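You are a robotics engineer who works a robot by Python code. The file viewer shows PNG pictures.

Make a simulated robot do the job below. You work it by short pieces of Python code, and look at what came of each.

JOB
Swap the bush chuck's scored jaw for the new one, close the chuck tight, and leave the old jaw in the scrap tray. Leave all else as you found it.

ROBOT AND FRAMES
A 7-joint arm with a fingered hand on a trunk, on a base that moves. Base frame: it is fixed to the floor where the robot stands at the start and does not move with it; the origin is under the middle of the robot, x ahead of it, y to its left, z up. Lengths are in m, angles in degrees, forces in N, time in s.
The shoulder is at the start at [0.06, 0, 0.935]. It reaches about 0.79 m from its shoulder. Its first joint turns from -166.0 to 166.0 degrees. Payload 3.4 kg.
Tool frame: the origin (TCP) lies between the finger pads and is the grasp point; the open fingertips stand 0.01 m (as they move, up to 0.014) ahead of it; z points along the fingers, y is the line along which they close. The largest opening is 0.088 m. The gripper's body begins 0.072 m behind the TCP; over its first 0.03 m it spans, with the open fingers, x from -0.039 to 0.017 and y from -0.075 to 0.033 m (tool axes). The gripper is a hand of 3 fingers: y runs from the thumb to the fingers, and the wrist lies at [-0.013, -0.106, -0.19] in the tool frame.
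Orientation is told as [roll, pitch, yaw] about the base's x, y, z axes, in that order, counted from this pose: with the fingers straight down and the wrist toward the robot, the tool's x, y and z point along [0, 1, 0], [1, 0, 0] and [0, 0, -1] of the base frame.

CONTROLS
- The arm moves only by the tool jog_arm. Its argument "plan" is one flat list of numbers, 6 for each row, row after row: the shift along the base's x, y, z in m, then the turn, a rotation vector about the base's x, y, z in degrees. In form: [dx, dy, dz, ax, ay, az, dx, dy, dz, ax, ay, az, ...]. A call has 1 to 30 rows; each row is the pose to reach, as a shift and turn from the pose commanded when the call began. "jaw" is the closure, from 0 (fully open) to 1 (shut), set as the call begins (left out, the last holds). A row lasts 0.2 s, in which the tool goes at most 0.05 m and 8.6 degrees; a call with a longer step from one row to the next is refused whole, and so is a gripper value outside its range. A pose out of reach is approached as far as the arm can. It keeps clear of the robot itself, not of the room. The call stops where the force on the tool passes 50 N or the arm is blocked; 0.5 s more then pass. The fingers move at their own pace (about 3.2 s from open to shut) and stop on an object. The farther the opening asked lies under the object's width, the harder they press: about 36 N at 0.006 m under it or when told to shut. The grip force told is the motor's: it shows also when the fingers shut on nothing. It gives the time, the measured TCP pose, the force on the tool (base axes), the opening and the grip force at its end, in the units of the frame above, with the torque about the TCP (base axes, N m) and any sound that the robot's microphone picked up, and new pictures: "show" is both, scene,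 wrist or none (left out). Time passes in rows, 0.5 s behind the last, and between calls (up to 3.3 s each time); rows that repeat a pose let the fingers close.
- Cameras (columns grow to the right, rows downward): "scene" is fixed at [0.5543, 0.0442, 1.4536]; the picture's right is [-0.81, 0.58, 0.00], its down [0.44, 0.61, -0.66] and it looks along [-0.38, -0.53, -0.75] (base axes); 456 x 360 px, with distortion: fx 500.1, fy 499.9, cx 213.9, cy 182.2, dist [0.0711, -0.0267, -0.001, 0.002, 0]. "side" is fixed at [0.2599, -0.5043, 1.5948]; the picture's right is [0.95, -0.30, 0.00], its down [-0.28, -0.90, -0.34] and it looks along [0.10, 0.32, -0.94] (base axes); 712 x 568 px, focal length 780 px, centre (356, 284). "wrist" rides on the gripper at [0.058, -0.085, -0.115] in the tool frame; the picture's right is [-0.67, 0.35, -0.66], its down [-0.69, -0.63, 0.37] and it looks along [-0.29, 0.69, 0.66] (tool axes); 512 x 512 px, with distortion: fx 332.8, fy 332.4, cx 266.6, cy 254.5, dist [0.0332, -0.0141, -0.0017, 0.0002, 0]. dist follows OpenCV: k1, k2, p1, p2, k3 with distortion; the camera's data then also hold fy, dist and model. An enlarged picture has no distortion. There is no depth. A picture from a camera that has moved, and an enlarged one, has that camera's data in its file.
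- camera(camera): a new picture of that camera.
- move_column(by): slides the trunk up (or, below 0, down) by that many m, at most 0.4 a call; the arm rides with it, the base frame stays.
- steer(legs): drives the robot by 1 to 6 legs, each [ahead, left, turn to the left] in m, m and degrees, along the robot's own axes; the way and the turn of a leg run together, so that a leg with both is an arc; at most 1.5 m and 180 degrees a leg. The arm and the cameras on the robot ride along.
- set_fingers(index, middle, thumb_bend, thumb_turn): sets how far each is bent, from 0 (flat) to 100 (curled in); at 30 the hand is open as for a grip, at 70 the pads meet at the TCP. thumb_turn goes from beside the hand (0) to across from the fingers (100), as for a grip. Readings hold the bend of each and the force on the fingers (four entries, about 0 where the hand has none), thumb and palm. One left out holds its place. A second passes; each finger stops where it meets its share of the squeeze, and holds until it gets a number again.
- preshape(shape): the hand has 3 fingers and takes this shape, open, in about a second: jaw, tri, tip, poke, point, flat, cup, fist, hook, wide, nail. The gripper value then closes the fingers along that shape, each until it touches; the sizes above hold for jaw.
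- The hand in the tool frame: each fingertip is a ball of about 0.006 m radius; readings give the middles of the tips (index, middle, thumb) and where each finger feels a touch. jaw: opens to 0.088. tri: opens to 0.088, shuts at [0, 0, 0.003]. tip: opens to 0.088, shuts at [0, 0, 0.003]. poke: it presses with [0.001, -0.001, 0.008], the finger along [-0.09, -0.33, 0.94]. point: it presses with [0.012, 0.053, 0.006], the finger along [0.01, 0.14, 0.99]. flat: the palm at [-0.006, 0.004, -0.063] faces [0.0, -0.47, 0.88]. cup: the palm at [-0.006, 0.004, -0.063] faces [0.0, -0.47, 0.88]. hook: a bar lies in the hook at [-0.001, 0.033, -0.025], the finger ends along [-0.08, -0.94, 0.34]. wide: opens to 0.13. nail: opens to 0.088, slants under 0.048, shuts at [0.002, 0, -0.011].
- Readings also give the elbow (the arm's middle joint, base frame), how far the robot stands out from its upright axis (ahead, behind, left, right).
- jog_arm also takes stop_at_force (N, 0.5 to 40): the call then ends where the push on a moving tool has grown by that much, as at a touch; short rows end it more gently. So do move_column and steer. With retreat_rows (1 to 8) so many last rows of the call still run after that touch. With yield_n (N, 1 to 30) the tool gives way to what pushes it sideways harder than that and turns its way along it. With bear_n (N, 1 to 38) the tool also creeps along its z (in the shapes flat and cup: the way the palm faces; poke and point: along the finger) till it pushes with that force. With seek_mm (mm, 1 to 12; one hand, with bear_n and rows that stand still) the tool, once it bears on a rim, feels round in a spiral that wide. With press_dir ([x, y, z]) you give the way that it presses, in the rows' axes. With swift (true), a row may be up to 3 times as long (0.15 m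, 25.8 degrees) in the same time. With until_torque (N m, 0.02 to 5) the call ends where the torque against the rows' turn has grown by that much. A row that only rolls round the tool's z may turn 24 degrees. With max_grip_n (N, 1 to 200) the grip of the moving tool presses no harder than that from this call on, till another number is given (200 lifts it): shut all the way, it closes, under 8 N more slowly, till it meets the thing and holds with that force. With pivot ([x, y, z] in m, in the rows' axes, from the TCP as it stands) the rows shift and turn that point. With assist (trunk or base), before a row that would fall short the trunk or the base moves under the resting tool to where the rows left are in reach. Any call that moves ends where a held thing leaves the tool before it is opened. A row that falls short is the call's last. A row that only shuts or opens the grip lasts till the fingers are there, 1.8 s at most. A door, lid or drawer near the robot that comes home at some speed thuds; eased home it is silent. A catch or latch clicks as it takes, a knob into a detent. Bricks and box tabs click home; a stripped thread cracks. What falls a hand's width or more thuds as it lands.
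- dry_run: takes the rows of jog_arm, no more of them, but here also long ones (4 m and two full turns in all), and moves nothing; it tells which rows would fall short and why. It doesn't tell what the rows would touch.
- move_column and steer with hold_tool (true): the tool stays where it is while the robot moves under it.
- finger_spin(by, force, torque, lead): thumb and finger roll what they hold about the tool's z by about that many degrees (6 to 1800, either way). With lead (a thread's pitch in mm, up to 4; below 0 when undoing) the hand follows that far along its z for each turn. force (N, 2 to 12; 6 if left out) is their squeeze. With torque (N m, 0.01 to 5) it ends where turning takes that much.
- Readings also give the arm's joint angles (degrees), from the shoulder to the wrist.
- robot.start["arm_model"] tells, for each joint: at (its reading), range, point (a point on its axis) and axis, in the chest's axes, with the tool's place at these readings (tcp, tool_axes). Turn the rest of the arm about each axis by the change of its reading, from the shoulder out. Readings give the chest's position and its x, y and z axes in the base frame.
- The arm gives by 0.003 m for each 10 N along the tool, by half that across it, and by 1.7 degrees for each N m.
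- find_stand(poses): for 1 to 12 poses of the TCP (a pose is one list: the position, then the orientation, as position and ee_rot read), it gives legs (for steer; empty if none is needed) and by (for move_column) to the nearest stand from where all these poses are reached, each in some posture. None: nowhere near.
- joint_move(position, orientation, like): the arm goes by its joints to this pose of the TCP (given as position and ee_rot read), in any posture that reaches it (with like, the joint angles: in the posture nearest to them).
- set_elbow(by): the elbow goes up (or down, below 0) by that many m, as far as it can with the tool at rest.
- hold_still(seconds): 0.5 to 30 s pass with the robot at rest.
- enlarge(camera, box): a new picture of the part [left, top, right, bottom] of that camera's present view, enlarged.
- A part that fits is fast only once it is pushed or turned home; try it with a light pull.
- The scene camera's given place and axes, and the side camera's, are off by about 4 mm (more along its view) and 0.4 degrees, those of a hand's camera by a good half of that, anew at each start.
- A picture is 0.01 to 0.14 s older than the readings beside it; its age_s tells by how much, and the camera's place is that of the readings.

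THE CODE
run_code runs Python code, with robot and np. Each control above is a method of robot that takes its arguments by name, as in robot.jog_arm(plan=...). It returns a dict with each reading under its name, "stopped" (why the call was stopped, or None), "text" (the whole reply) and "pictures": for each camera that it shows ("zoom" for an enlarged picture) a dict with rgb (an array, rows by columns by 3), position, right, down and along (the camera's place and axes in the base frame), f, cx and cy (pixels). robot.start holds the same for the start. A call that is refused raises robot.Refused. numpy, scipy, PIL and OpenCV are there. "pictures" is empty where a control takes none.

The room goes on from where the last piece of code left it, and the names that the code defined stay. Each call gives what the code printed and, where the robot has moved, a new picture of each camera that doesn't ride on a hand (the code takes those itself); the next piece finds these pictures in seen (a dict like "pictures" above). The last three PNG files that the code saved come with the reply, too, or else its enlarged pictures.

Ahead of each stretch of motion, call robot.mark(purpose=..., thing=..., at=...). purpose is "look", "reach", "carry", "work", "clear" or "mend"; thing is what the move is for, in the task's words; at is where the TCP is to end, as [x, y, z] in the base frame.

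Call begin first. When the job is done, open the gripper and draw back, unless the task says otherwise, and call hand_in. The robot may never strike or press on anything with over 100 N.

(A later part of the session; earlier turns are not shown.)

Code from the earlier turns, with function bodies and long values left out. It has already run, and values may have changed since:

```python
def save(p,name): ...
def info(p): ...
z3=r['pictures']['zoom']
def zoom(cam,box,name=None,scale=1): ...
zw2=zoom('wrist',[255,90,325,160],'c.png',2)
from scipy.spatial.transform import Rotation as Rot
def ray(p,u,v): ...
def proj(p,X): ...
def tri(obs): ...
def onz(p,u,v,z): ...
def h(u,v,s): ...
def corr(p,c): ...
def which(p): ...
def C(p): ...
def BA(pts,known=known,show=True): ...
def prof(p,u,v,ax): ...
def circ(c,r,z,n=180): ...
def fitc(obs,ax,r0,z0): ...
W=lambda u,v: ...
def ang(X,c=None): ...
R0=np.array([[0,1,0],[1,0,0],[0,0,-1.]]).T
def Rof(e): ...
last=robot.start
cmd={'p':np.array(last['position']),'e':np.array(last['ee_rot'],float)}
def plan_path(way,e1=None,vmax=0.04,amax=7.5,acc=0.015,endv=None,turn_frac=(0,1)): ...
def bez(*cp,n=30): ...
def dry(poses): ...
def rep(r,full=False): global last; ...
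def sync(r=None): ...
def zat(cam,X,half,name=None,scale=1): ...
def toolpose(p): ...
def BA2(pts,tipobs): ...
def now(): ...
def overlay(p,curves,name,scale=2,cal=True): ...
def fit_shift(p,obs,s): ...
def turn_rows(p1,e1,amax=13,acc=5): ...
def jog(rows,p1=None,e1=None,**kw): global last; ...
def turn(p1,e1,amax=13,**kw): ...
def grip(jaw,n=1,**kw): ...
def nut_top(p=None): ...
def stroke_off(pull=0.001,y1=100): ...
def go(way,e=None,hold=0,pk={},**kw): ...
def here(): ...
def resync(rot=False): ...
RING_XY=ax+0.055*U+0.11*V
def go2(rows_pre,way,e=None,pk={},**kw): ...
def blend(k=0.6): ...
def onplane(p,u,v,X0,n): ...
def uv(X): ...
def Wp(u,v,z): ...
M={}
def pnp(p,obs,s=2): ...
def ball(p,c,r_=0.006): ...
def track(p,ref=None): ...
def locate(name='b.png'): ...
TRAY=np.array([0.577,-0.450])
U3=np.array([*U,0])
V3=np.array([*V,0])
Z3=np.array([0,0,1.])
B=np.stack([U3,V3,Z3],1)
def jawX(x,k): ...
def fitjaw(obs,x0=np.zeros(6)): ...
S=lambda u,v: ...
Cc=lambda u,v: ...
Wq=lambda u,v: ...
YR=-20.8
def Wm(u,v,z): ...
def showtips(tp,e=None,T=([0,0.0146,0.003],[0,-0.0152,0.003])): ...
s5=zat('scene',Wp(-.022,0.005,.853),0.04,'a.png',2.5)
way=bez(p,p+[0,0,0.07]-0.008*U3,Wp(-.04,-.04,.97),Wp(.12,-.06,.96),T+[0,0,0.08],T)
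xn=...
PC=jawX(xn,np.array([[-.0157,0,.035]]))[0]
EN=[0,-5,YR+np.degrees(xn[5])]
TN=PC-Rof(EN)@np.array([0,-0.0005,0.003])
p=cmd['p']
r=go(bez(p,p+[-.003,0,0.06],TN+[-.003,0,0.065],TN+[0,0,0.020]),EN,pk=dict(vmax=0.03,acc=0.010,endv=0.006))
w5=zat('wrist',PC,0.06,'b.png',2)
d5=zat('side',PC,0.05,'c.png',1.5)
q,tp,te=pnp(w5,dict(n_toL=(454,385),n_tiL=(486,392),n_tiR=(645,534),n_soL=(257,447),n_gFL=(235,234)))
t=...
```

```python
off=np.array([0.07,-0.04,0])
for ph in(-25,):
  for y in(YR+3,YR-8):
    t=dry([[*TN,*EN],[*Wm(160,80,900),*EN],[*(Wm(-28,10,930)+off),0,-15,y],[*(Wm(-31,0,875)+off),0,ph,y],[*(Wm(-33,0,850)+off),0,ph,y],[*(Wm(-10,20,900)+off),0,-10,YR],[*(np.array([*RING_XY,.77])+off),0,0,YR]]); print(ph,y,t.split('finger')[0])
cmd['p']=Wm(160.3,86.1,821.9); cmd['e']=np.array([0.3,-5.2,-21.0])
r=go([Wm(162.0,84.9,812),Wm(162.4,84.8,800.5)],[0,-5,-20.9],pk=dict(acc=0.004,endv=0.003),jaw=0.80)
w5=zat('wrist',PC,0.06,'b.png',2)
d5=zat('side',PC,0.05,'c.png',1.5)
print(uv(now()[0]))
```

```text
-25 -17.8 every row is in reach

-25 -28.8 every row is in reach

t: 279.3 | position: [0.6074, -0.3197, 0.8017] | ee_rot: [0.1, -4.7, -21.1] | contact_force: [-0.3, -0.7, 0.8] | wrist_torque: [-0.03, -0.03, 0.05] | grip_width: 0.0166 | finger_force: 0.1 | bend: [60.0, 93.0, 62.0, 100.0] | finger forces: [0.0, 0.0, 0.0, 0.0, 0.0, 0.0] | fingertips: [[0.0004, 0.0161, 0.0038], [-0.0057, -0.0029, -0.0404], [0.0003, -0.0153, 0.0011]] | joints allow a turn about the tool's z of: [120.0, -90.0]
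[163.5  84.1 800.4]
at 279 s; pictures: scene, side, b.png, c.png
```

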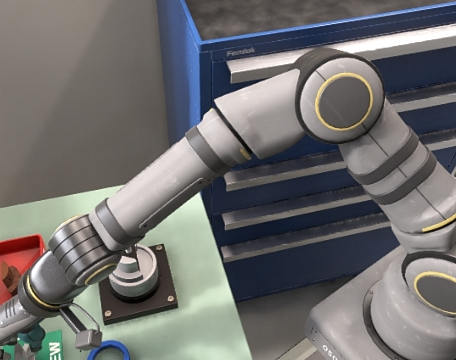

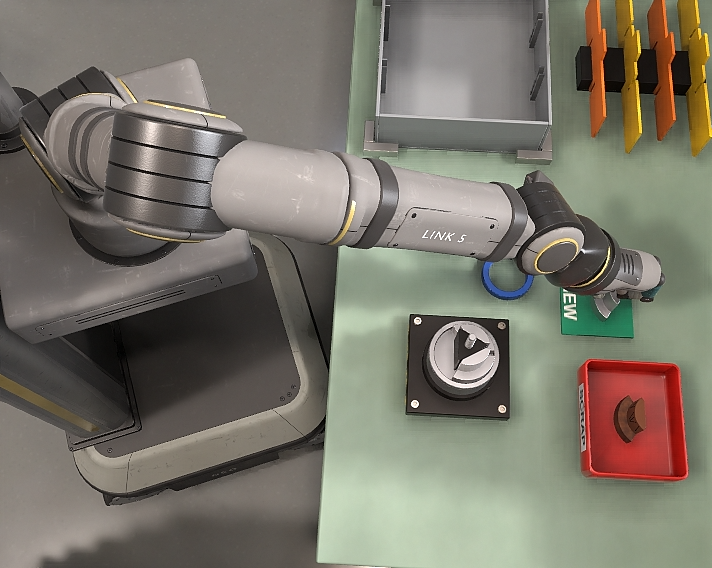

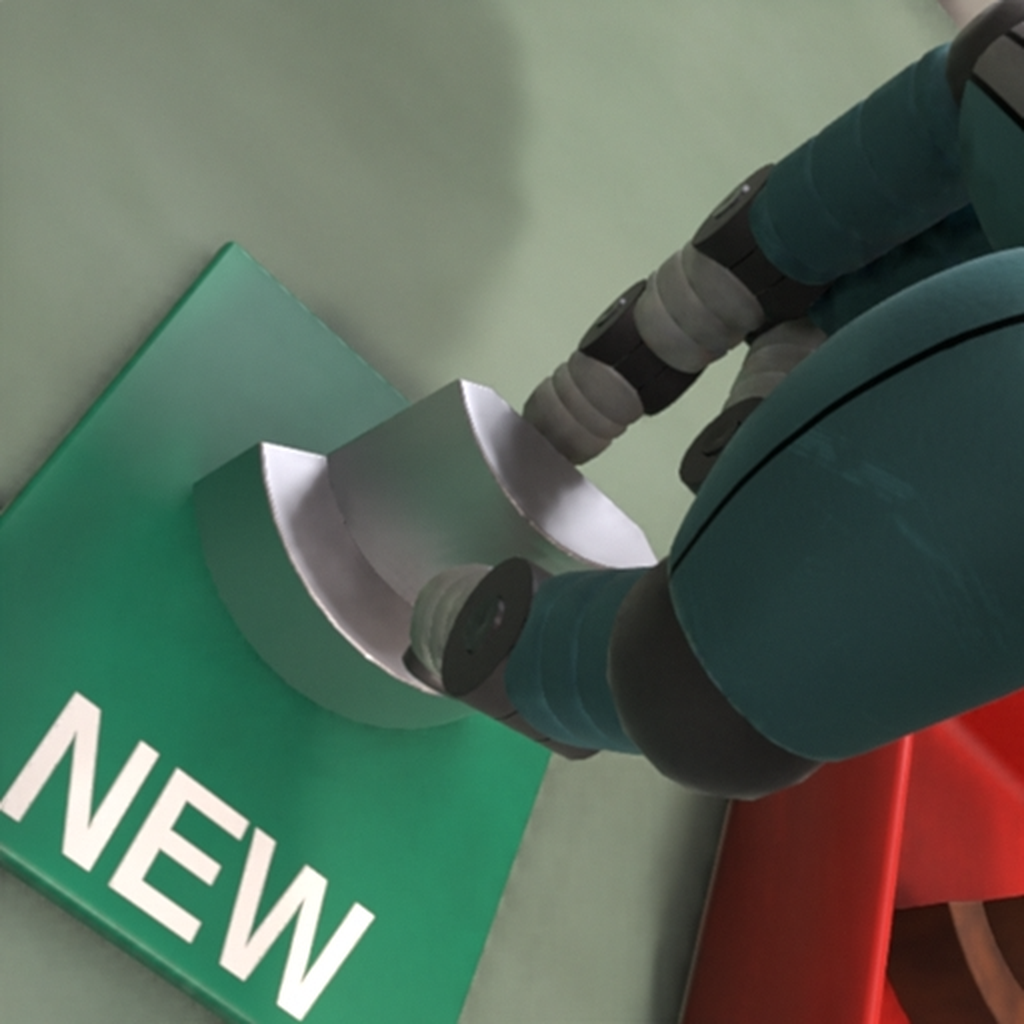

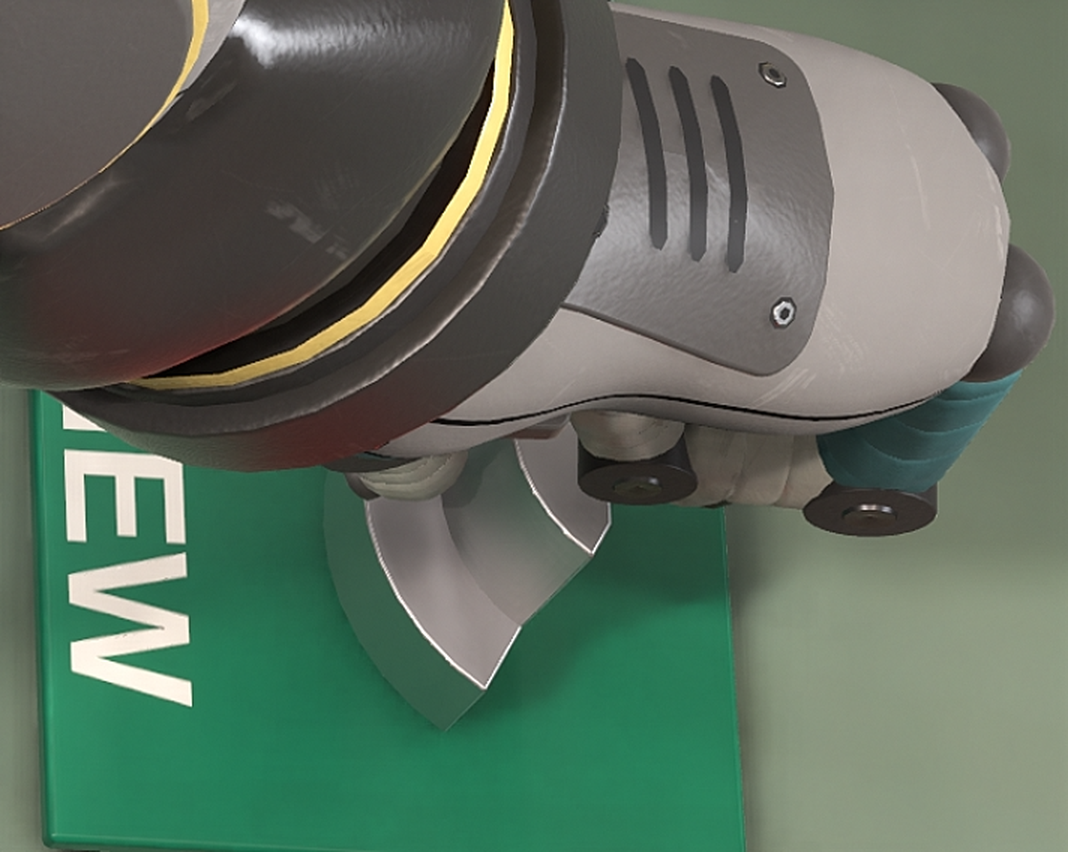

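```python
q,tp,te=pnp(w5,dict(n_toL=(461,380),n_tiL=(490,386),n_tiR=(642,530),n_soL=(261,443),n_gFL=(231,242)))
th=onz(C(d5),*h(410,450,1.5),tp[2]-0.004); print('thumb from side',uv(th))
v_now=(uv(tp)[1]+uv(th)[1])/2
cmd['p']=Wm(uv(tp)[0],v_now,uv(tp)[2])
d=Wm(162.7,84.7,800.5)-cmd['p']; print(d)
r=jog([[*d,0,0,0]]*4,cmd['p']+d,jaw=1.0,max_grip_n=9); rep(r)
robot.mark(purpose='carry',thing="the new jaw",at=[float(x) for x in Wm(-29,0,854)])
ff=r['finger forces']
if ff[0]>3 and ff[4]>3:
    p=cmd['p']; r=go(bez(p,p+[0,0,0.04],Wm(150,78,880)),pk=dict(acc=0.008,vmax=0.03))
w5=zat('wrist',cmd['p']-[0,0,.012],0.045,'b.png',2)
d5=zat('side',cmd['p']-[0,0,.012],0.05,'c.png',1.5)
```

```text
pnp tcp [163.3  83.8 799.9] [  0.04  -4.67 -21.02] res mm [-0.12 -0.01 -0.04  0.08 -0.09  0.15 -0.01  0.01  0.24 -0.21]
thumb from side [148.6  82.5 795.9]
[-0.      0.0017  0.0006]
t: 280.7 | position: [0.6081, -0.3183, 0.802] | ee_rot: [0.0, -4.6, -21.0] | contact_force: [0.4, -0.6, 0.0] | mean force: [0.1, -0.35, 0.07] | wrist_torque: [0.04, -0.01, 0.0] | grip_width: 0.0043 | finger_force: 9.2 | bend: [67.0, 97.0, 66.0, 100.0] | finger forces: [8.3, 0.0, 0.1, 0.0, 8.5, 0.0] | fingertips: [[0.0009, 0.0069, 0.0042], [-0.0075, -0.0039, -0.0439], [0.0004, -0.0114, 0.0037]] | touch: [[0.0003, 0.0045, 0.0032], -, [0.0005, -0.0065, 0.0028]] | joints allow a turn about the tool's z of: [120.0, -90.0]
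t: 282.4 | position: [0.5942, -0.3196, 0.8829] | ee_rot: [0.1, -4.8, -21.1] | contact_force: [-0.3, -0.2, -1.6] | wrist_torque: [0.0, -0.02, 0.0] | grip_width: 0.0043 | finger_force: 8.6 | bend: [67.0, 100.0, 66.0, 100.0] | finger forces: [8.3, 0.1, 0.0, 0.0, 8.3, 0.1] | fingertips: [[0.0009, 0.0069, 0.0042], [-0.0072, -0.0019, -0.049], [0.0004, -0.0114, 0.0037]] | touch: [[0.0008, 0.004, 0.0032], -, [-0.0005, -0.0071, 0.0026]] | joints allow a turn about the tool's z of: [120.0, -80.0]
at 282 s; pictures: scene, side, b.png, c.png
```

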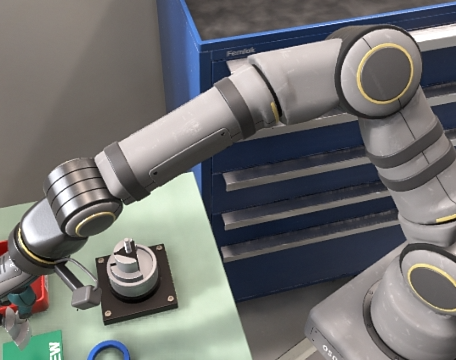

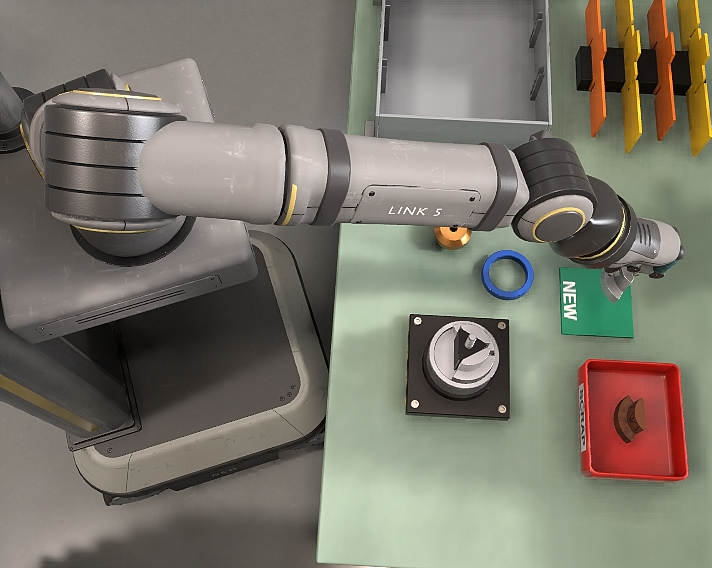

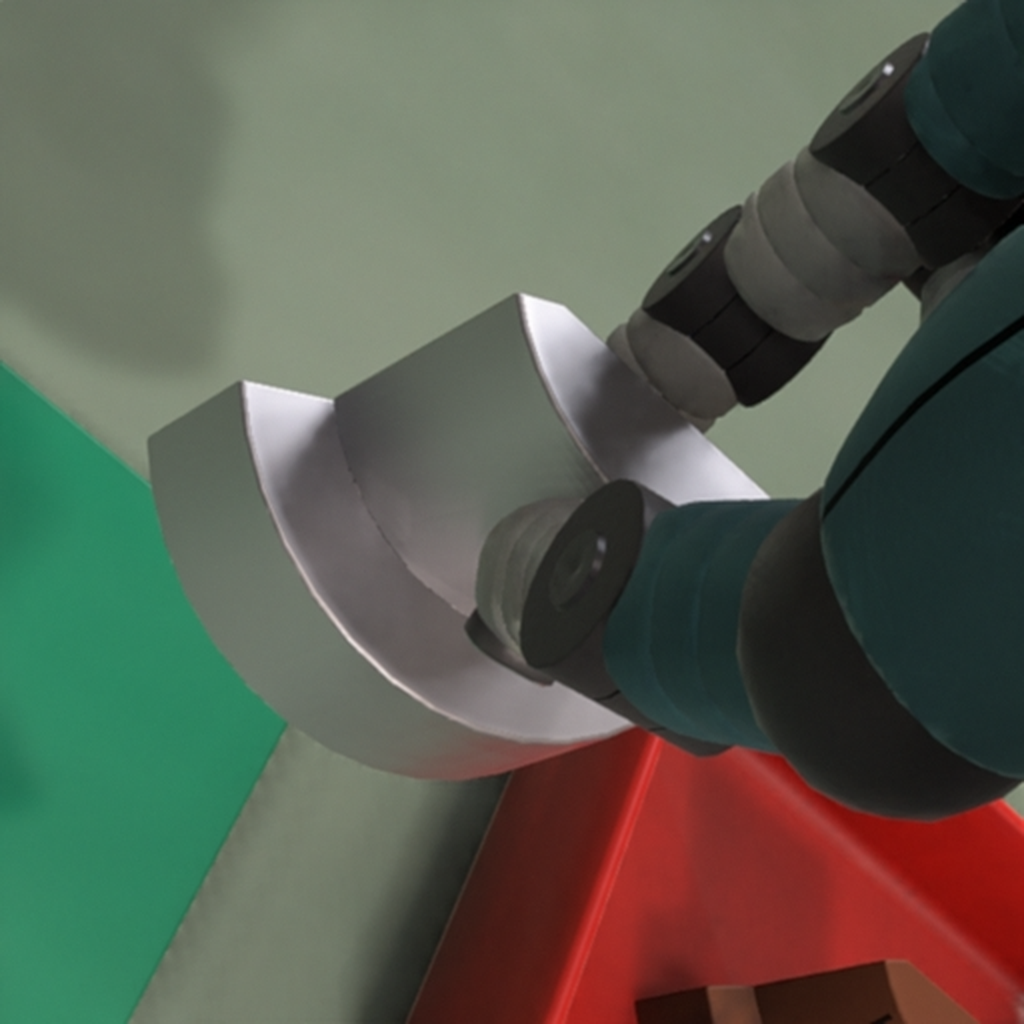

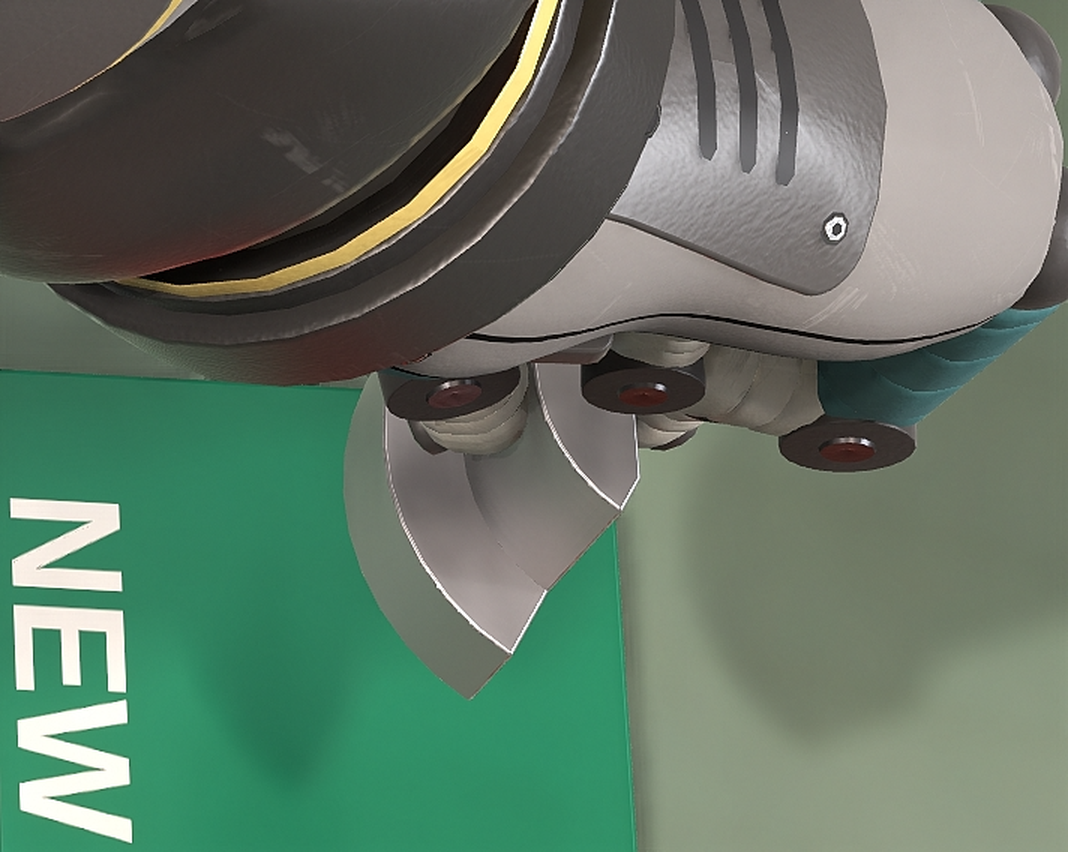

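```python
xh=fitjaw([(d5,'soR',(511,654),1.5),(d5,'boR',(471,699),1.5),(d5,'toR',(621,510),1.5),(d5,'tiR',(639,477),1.5),(d5,'siR',(546,590),1.5),(w5,'soL',(242,381),2),(w5,'boL',(147,441),2),(w5,'toL',(519,293),2),(w5,'tiL',(563,305),2),(w5,'siL',(334,399),2)],np.array([.165,.078,.03,0,0,0]))
tp,te=toolpose(w5); print(uv(tp),te)
def plan_jaw(xh,tp,te,alpha,bi):
    Rj=B@Rot.from_rotvec(xh[3:]).as_matrix(); Rd=B@Rot.from_rotvec([0,-np.radians(alpha),0]).as_matrix()
    D=Rd@Rj.T; b0=(jawX(xh,'biL')+jawX(xh,'biR'))/2
    return Wm(*bi)+D@(tp-b0), Rot.from_matrix(D@Rof(te)@R0.T).as_euler('xyz',degrees=True)
TH,EH=plan_jaw(xh,tp,te,18,(-15,0,834)); print(uv(TH),EH)
print(uv(plan_jaw(xh,tp,te,18,(-10.4,0,819.5))[0]))
r=robot.steer(legs=[[-0.07,0.04,0]]); rep(r); resync(True)
if r['finger forces'][0]>3:
    p=cmd['p']
    way=bez(p,Wm(0,90,910),Wm(-50,50,915),TH+np.array([0,0,0.05])-0.006*U3,TH+[0,0,0.025],TH)
    print([uv(x) for x in way[::3]])
    r=go(way,EH,pk=dict(vmax=0.025,acc=0.008,endv=0.003,turn_frac=(0,0.7)))
print(uv(now()[0]),last['joint angles'])
def views():
    global w5,d5,s5
    w5=zat('wrist',Wp(-.02,0,.842),0.05,'b.png',2)
    d5=zat('side',Wp(-.015,0,.84),0.04,'c.png',1.5)
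    s5=zat('scene',Wp(-.018,0.005,.842),0.04,'a.png',2.5)
views()
```

```text
res [ 0.1 -0.  -0.1  0.2 -0.1 -0.1  0.  -0.   0.1  0.1 -0.1 -0.  -0.1 -0.1  0.1  0.   0.2 -0.  -0.1  0.1]
rot [-0.3398 -1.0342  0.4941]
toL [151.4  95.  887.2]; toR [151.7  61.7 887.4]; tiL [153.8  91.2 887.3]; tiR [154.   65.5 887.5]; soL [147.4 102.5 861.1]; soR [147.9  53.9 861.4]; siL [151.9  94.9 861.2]; siR [152.2  61.6 861.4]; boL [147.7 102.4 845.1]; boR [148.1  53.8 845.4]; biL [154.6  91.  845.3]; biR [154.8  65.3 845.5]; bm [135.3  78.  845. ]; tm [143.4  78.3 887.2]; com [146.9  78.2 861.5]; 
[150.5  77.7 881.9] [  0.0018  -4.712  -20.9782]
[-29.6  -0.7 867.7] [  0.5662 -21.6738 -21.5481]
[-25.   -0.7 853.2]
t: 283.5 | position: [0.5289, -0.281, 0.8818] | ee_rot: [0.1, -4.6, -21.0] | contact_force: [-0.1, 0.4, -1.3] | wrist_torque: [0.02, -0.02, 0.03] | grip_width: 0.0043 | finger_force: 9.0 | bend: [67.0, 100.0, 66.0, 100.0] | finger forces: [8.3, 0.1, 0.0, 0.0, 8.4, 0.0] | fingertips: [[0.0009, 0.0069, 0.0042], [-0.0072, -0.0019, -0.049], [0.0004, -0.0114, 0.0037]] | touch: [[0.0015, 0.0035, 0.003], -, [0.0001, -0.0068, 0.0029]]
[array([ 62.6,  91.2, 886.1]), array([ 29. ,  84.2, 897.1]), array([  2.9,  71.8, 904.5]), array([-15.4,  56.3, 908.6]), array([-26.6,  40. , 909.6]), array([-32. ,  25. , 907.7]), array([-33.3,  12.9, 902.7]), array([-32.3,   4.7, 894.8]), array([-30.7,   0.5, 884.3]), array([-29.7,  -0.6, 872. ])]
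t: 286.8 | position: [0.3962, -0.3284, 0.8688] | ee_rot: [0.4, -21.4, -21.4] | contact_force: [0.5, 0.5, -2.0] | wrist_torque: [-0.01, -0.03, 0.03] | grip_width: 0.0042 | finger_force: 8.8 | bend: [67.0, 100.0, 66.0, 100.0] | finger forces: [8.2, 0.0, 0.0, 0.0, 8.5, 0.0] | fingertips: [[0.0009, 0.0069, 0.0042], [-0.0072, -0.0019, -0.049], [0.0004, -0.0114, 0.0037]] | touch: [[0.0006, 0.0038, 0.0031], -, [-0.0001, -0.007, 0.003]] | joints allow a turn about the tool's z of: [30.0, -180.0]
[-31.    1.4 867.8] [-48.7, -38.6, -94.9, 124.9, -47.4, 2.2, 2.3]
at 287 s; pictures: scene, side, b.png, c.png, a.png
```

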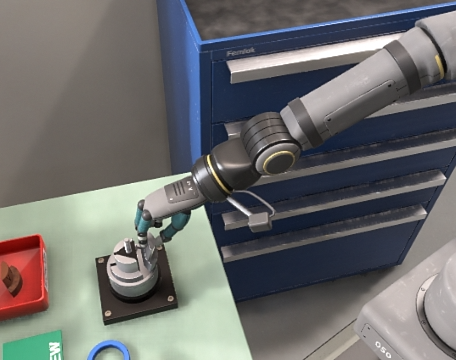

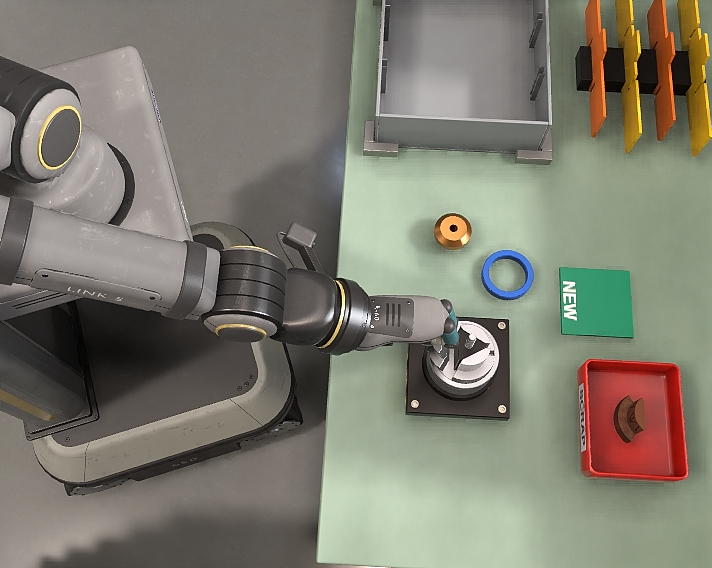

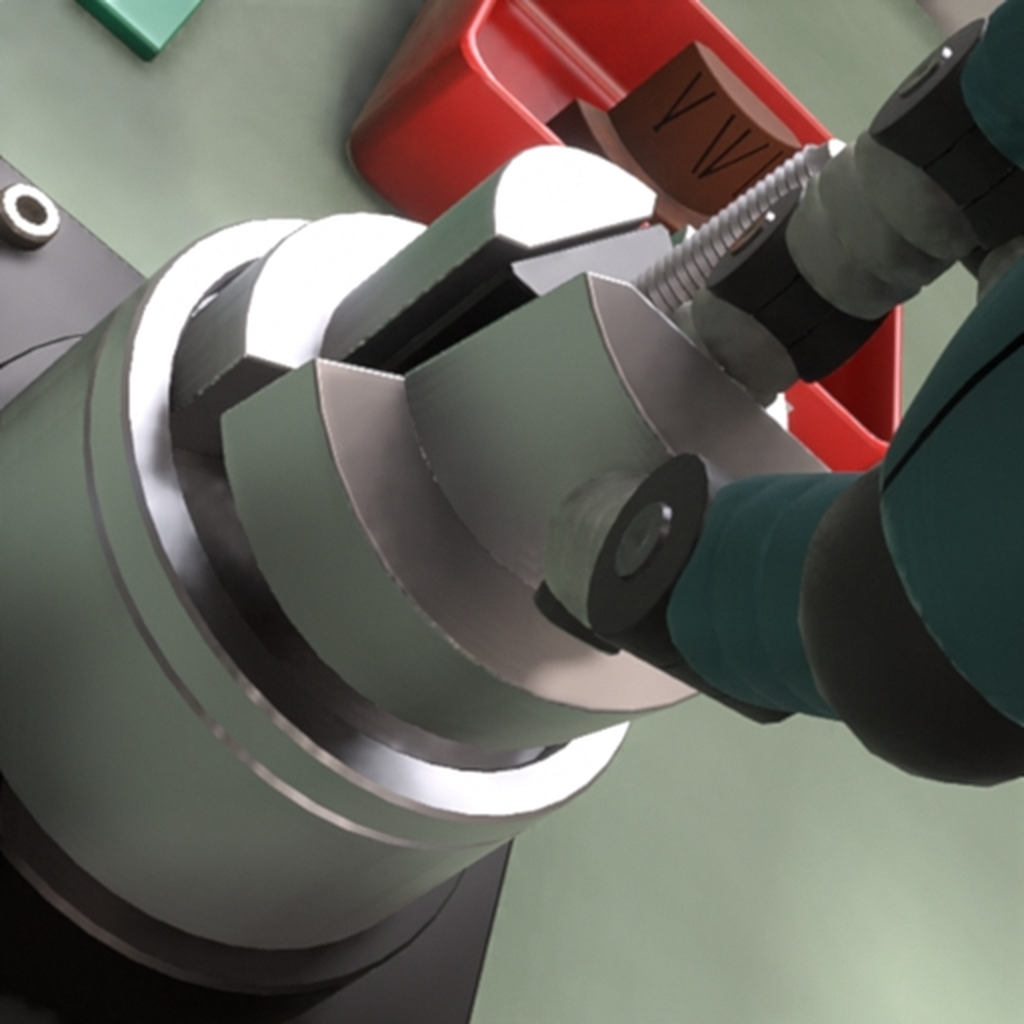

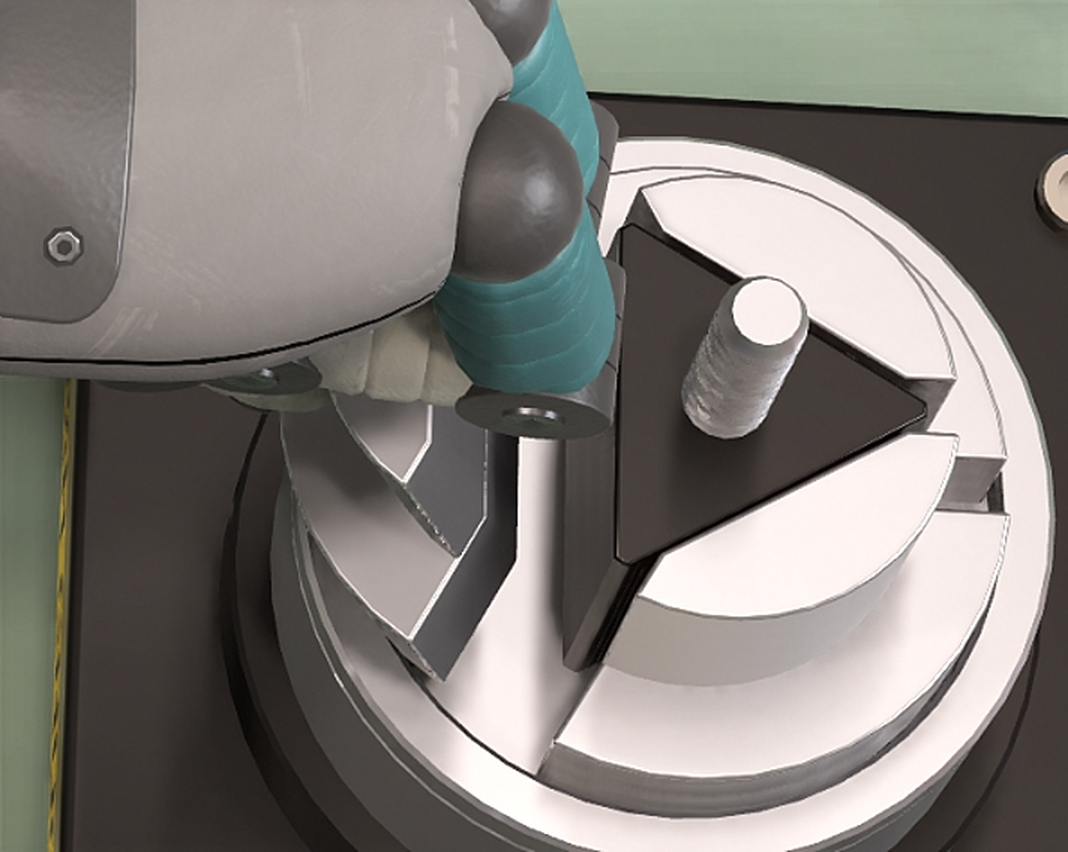

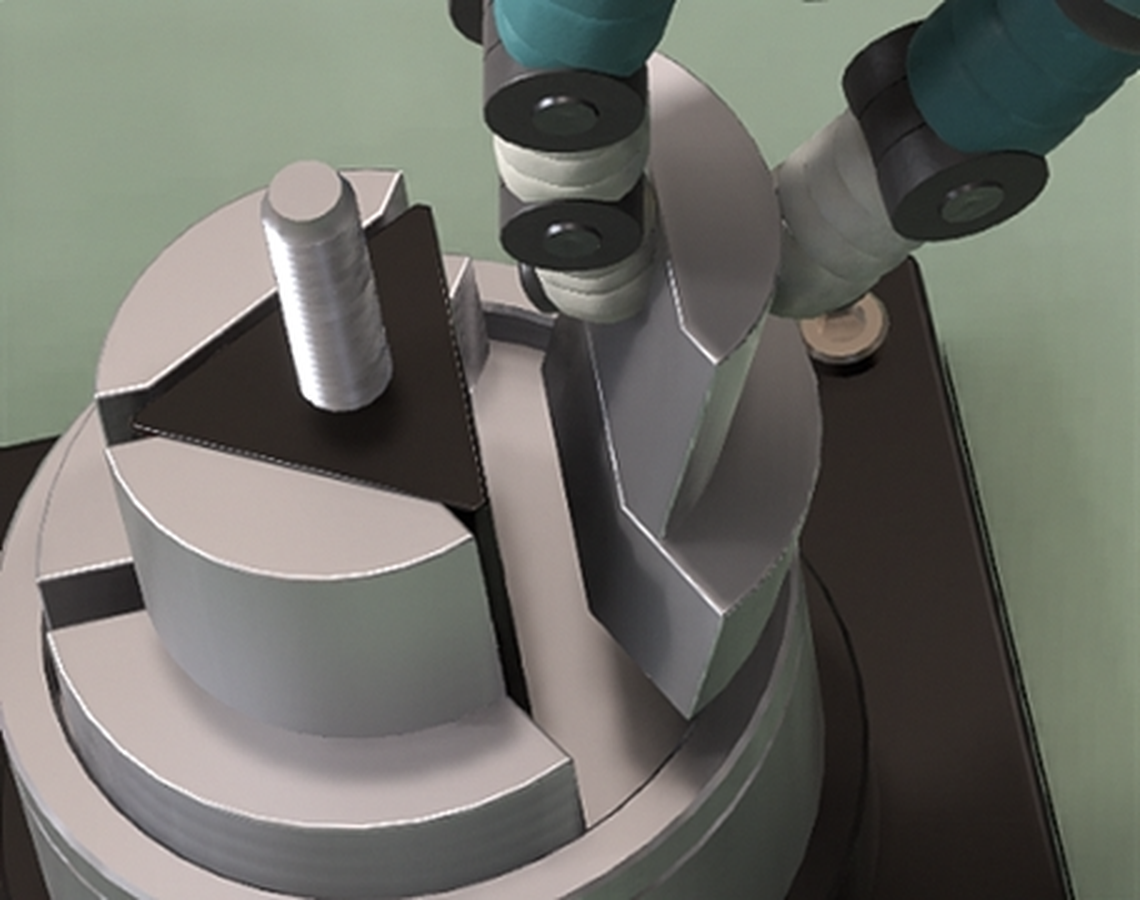

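```python
xj=fitjaw([(d5,'soR',(411,641),1.5),(d5,'boR',(444,680),1.5),(d5,'toR',(405,482),1.5),(d5,'tiR',(430,439),1.5),(d5,'biR',(517,559),1.5),(s5,'soL',(722,613),2.5),(s5,'boL',(690,718),2.5),(s5,'toL',(717,364),2.5),(s5,'tiL',(683,329),2.5),(s5,'biL',(589,611),2.5),(s5,'biR',(543,372),2.5)],np.array([0,0,.02,0,-.3,0]))
print('core bottom R',uv(onz(C(d5),*h(565,664,1.5),0.8135)), 'core top R',uv(onz(C(d5),*h(615,557,1.5),0.8545)))
print('nb foot bottom',tri([(C(s5),*h(489,352,2.5)),(C(d5),*h(538,773,1.5))])[0][2])
print('index dorsal',uv(onz(C(d5),*h(620,125,1.5),0.897)),uv(onz(C(d5),*h(626,275,1.5),0.895)))
```

```text
res [-0.1 -0.2 -0.1  0.1 -0.  -0.1  0.1  0.  -0.1  0.1  0.2  0.1 -0.1  0.1  0.  -0.1 -0.1 -0.1  0.   0.2 -0.3 -0.1]
rot [ -0.0309 -16.528    0.3371]
toL [-30.7  18.8 872.5]; toR [-30.5 -14.5 872.5]; tiL [-28.4  15.  873.2]; tiR [-28.2 -10.7 873.2]; soL [-27.5  26.4 846.3]; soR [-27.2 -22.2 846.4]; siL [-23.3  18.8 847.6]; siR [-23.1 -14.5 847.6]; boL [-23.   26.4 831. ]; boR [-22.7 -22.2 831. ]; biL [-16.4  15.  832.9]; biR [-16.3 -10.7 832.9]; bm [-34.9   2.  827.4]; tm [-38.4   2.1 870.2]; com [-28.1   2.1 846.4]; 
core bottom R [ -9.4 -15.5 813.5] core top R [ -9.6 -15.6 854.5]
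nb foot bottom 0.8144185321108401
index dorsal [-14.7  11.8 897. ] [-13.8  -1.1 895. ]
at 287 s; pictures: none, as the robot has not moved
```

```python
def D_(du,dv,dz): return (du*U3+dv*V3+dz*Z3)/1000
p=cmd['p']
r=go(bez(p,p+D_(5,-2,-2),p+D_(5.4,-2.1,-5.5)),pk=dict(acc=0.002,vmax=0.004,endv=0.0015),stop_at_force=3)
views()
```

```text
t: 288.1 | position: [0.4029, -0.3329, 0.8629] | ee_rot: [0.4, -21.5, -21.4] | contact_force: [0.7, 1.2, -1.5] | wrist_torque: [-0.01, -0.02, -0.02] | grip_width: 0.0042 | finger_force: 9.2 | bend: [67.0, 100.0, 66.0, 100.0] | finger forces: [8.2, 0.0, 0.0, 0.1, 8.7, 0.0] | fingertips: [[0.0009, 0.0069, 0.0042], [-0.0072, -0.0019, -0.049], [0.0004, -0.0114, 0.0037]] | touch: [[0.0009, 0.0034, 0.0033], -, [0.0, -0.0072, 0.0033]] | joints allow a turn about the tool's z of: [30.0, -180.0]
at 288 s; pictures: scene, side, b.png, c.png, a.png
```

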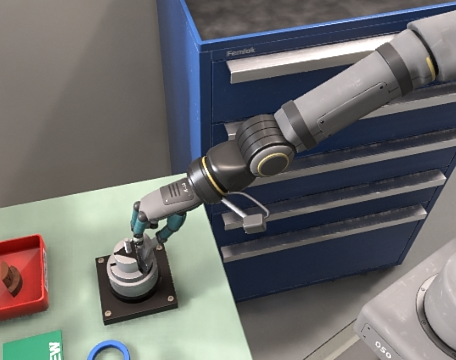

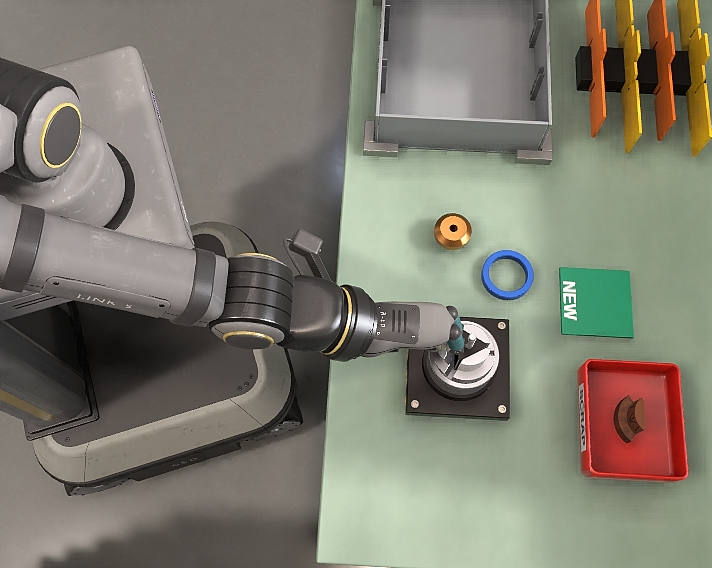

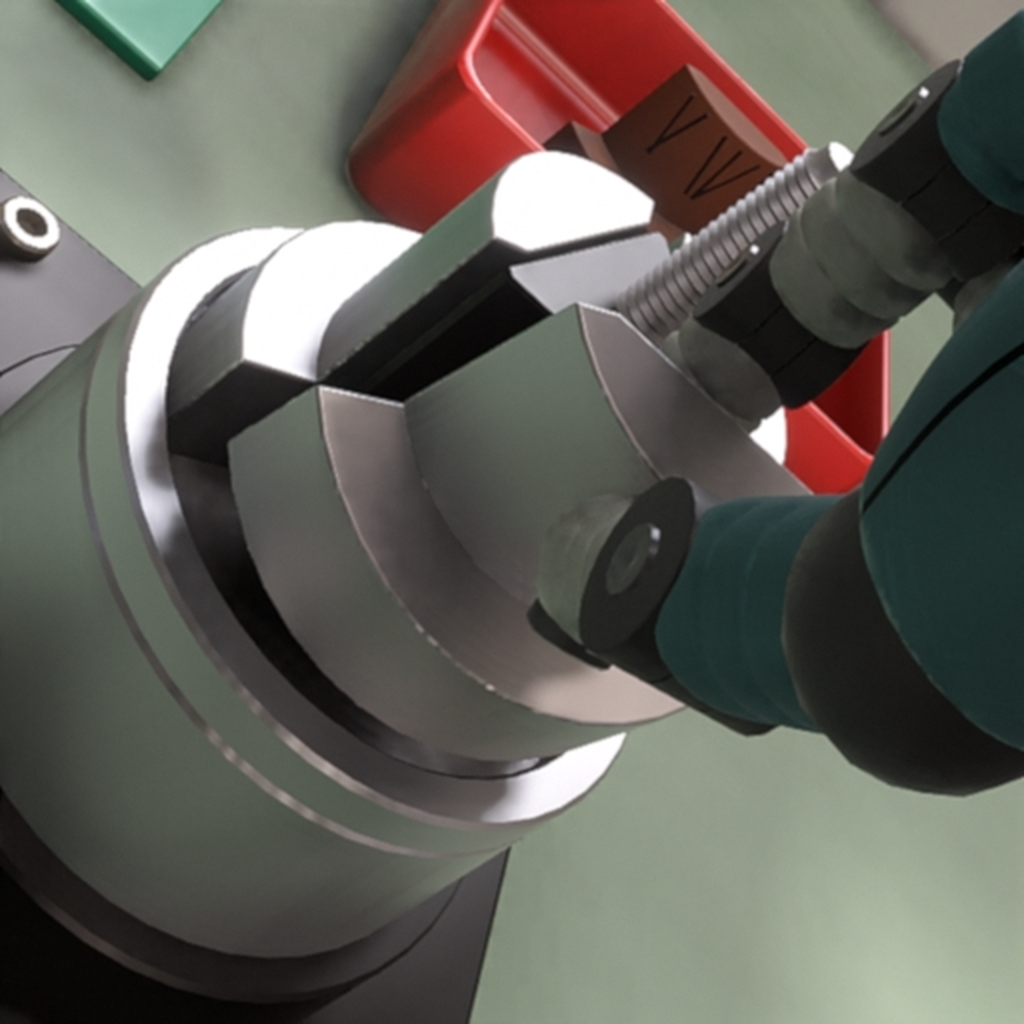

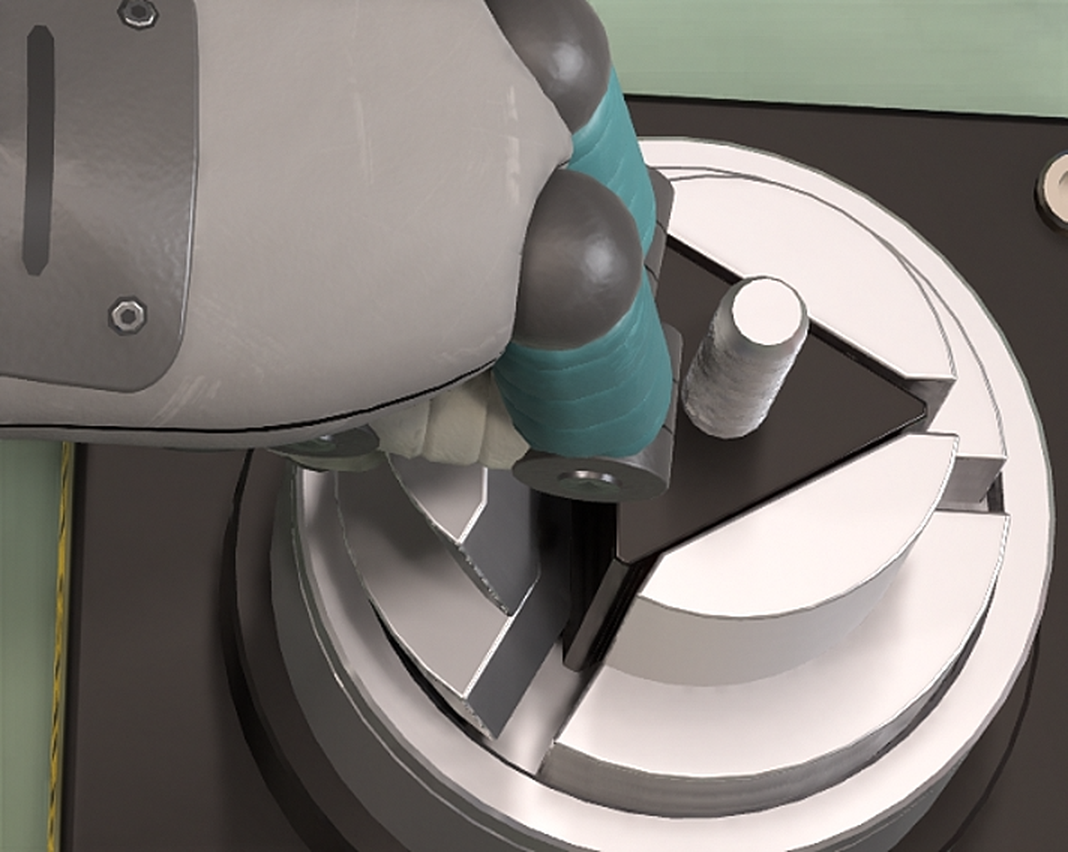

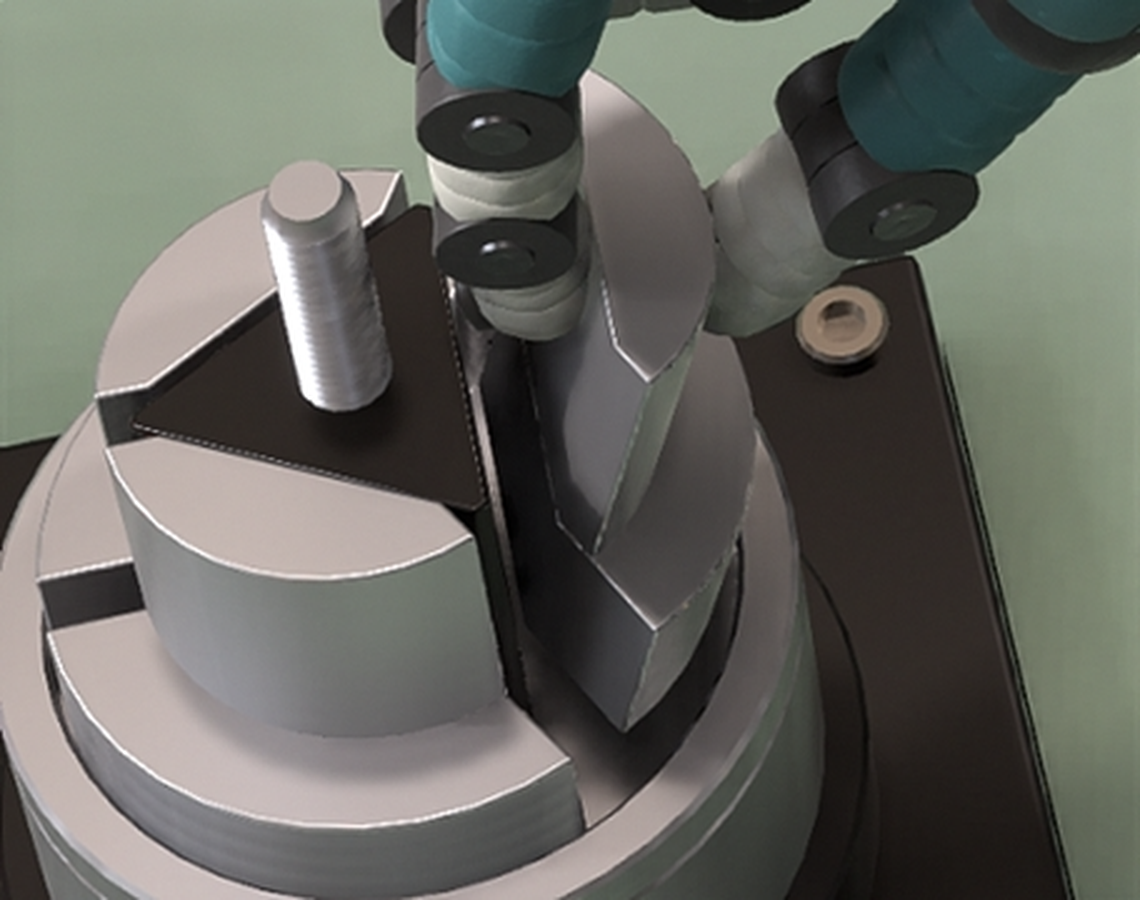

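```python
xj=fitjaw([(d5,'soR',(465,700),1.5),(d5,'boR',(497,739),1.5),(d5,'toR',(459,543),1.5),(d5,'tiR',(485,500),1.5),(s5,'soL',(655,629),2.5),(s5,'boL',(624,732),2.5),(s5,'toL',(649,381),2.5),(s5,'tiL',(616,346),2.5)],xj)
b0=uv((jawX(xj,'biL')+jawX(xj,'biR'))/2); print(b0)
du=np.clip(-10.4-b0[0],-1.5,1.5); dv=np.clip(-b0[1],-1.5,1.5)
if abs(-10.4-b0[0])<1.5 and abs(b0[1])<2:
    p=cmd['p']; r=go([p+D_(du,dv,-2.5),p+D_(du+0.1,dv,-10)],pk=dict(acc=0.002,vmax=0.002),stop_at_force=3)
views()
```

```text
res [-0.1 -0.1 -0.   0.1  0.  -0.   0.1  0.1  0.2 -0.  -0.2  0.   0.1  0.  -0.1 -0. ]
rot [ -0.1751 -16.7539   0.2606]
toL [-25.   15.  866.4]; toR [-24.9 -18.3 866.5]; tiL [-22.8  11.2 867.1]; tiR [-22.7 -14.5 867.2]; soL [-21.8  22.6 840.2]; soR [-21.6 -26.  840.4]; siL [-17.5  15.  841.5]; siR [-17.4 -18.3 841.6]; boL [-17.2  22.6 824.9]; boR [-17. -26. 825.]; biL [-10.7  11.1 826.9]; biR [-10.6 -14.6 826.9]; bm [-29.1  -1.8 821.3]; tm [-32.8  -1.7 864.1]; com [-22.4  -1.7 840.4]; 
[-10.6  -1.7 826.9]
t: 289.6 | position: [0.4016, -0.3335, 0.8549] | ee_rot: [0.4, -21.5, -21.4] | contact_force: [-0.1, -0.2, 1.4] | wrist_torque: [0.04, -0.01, -0.03] | grip_width: 0.0042 | finger_force: 8.8 | bend: [67.0, 100.0, 66.0, 100.0] | finger forces: [9.4, 0.0, 0.0, 0.0, 8.5, 0.0] | fingertips: [[0.0009, 0.0069, 0.0042], [-0.0072, -0.0019, -0.049], [0.0004, -0.0114, 0.0037]] | touch: [[0.0003, 0.0039, 0.0035], -, [-0.0004, -0.0072, 0.0039]] | joints allow a turn about the tool's z of: [30.0, -180.0]
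at 290 s; pictures: scene, side, b.png, c.png, a.png
```

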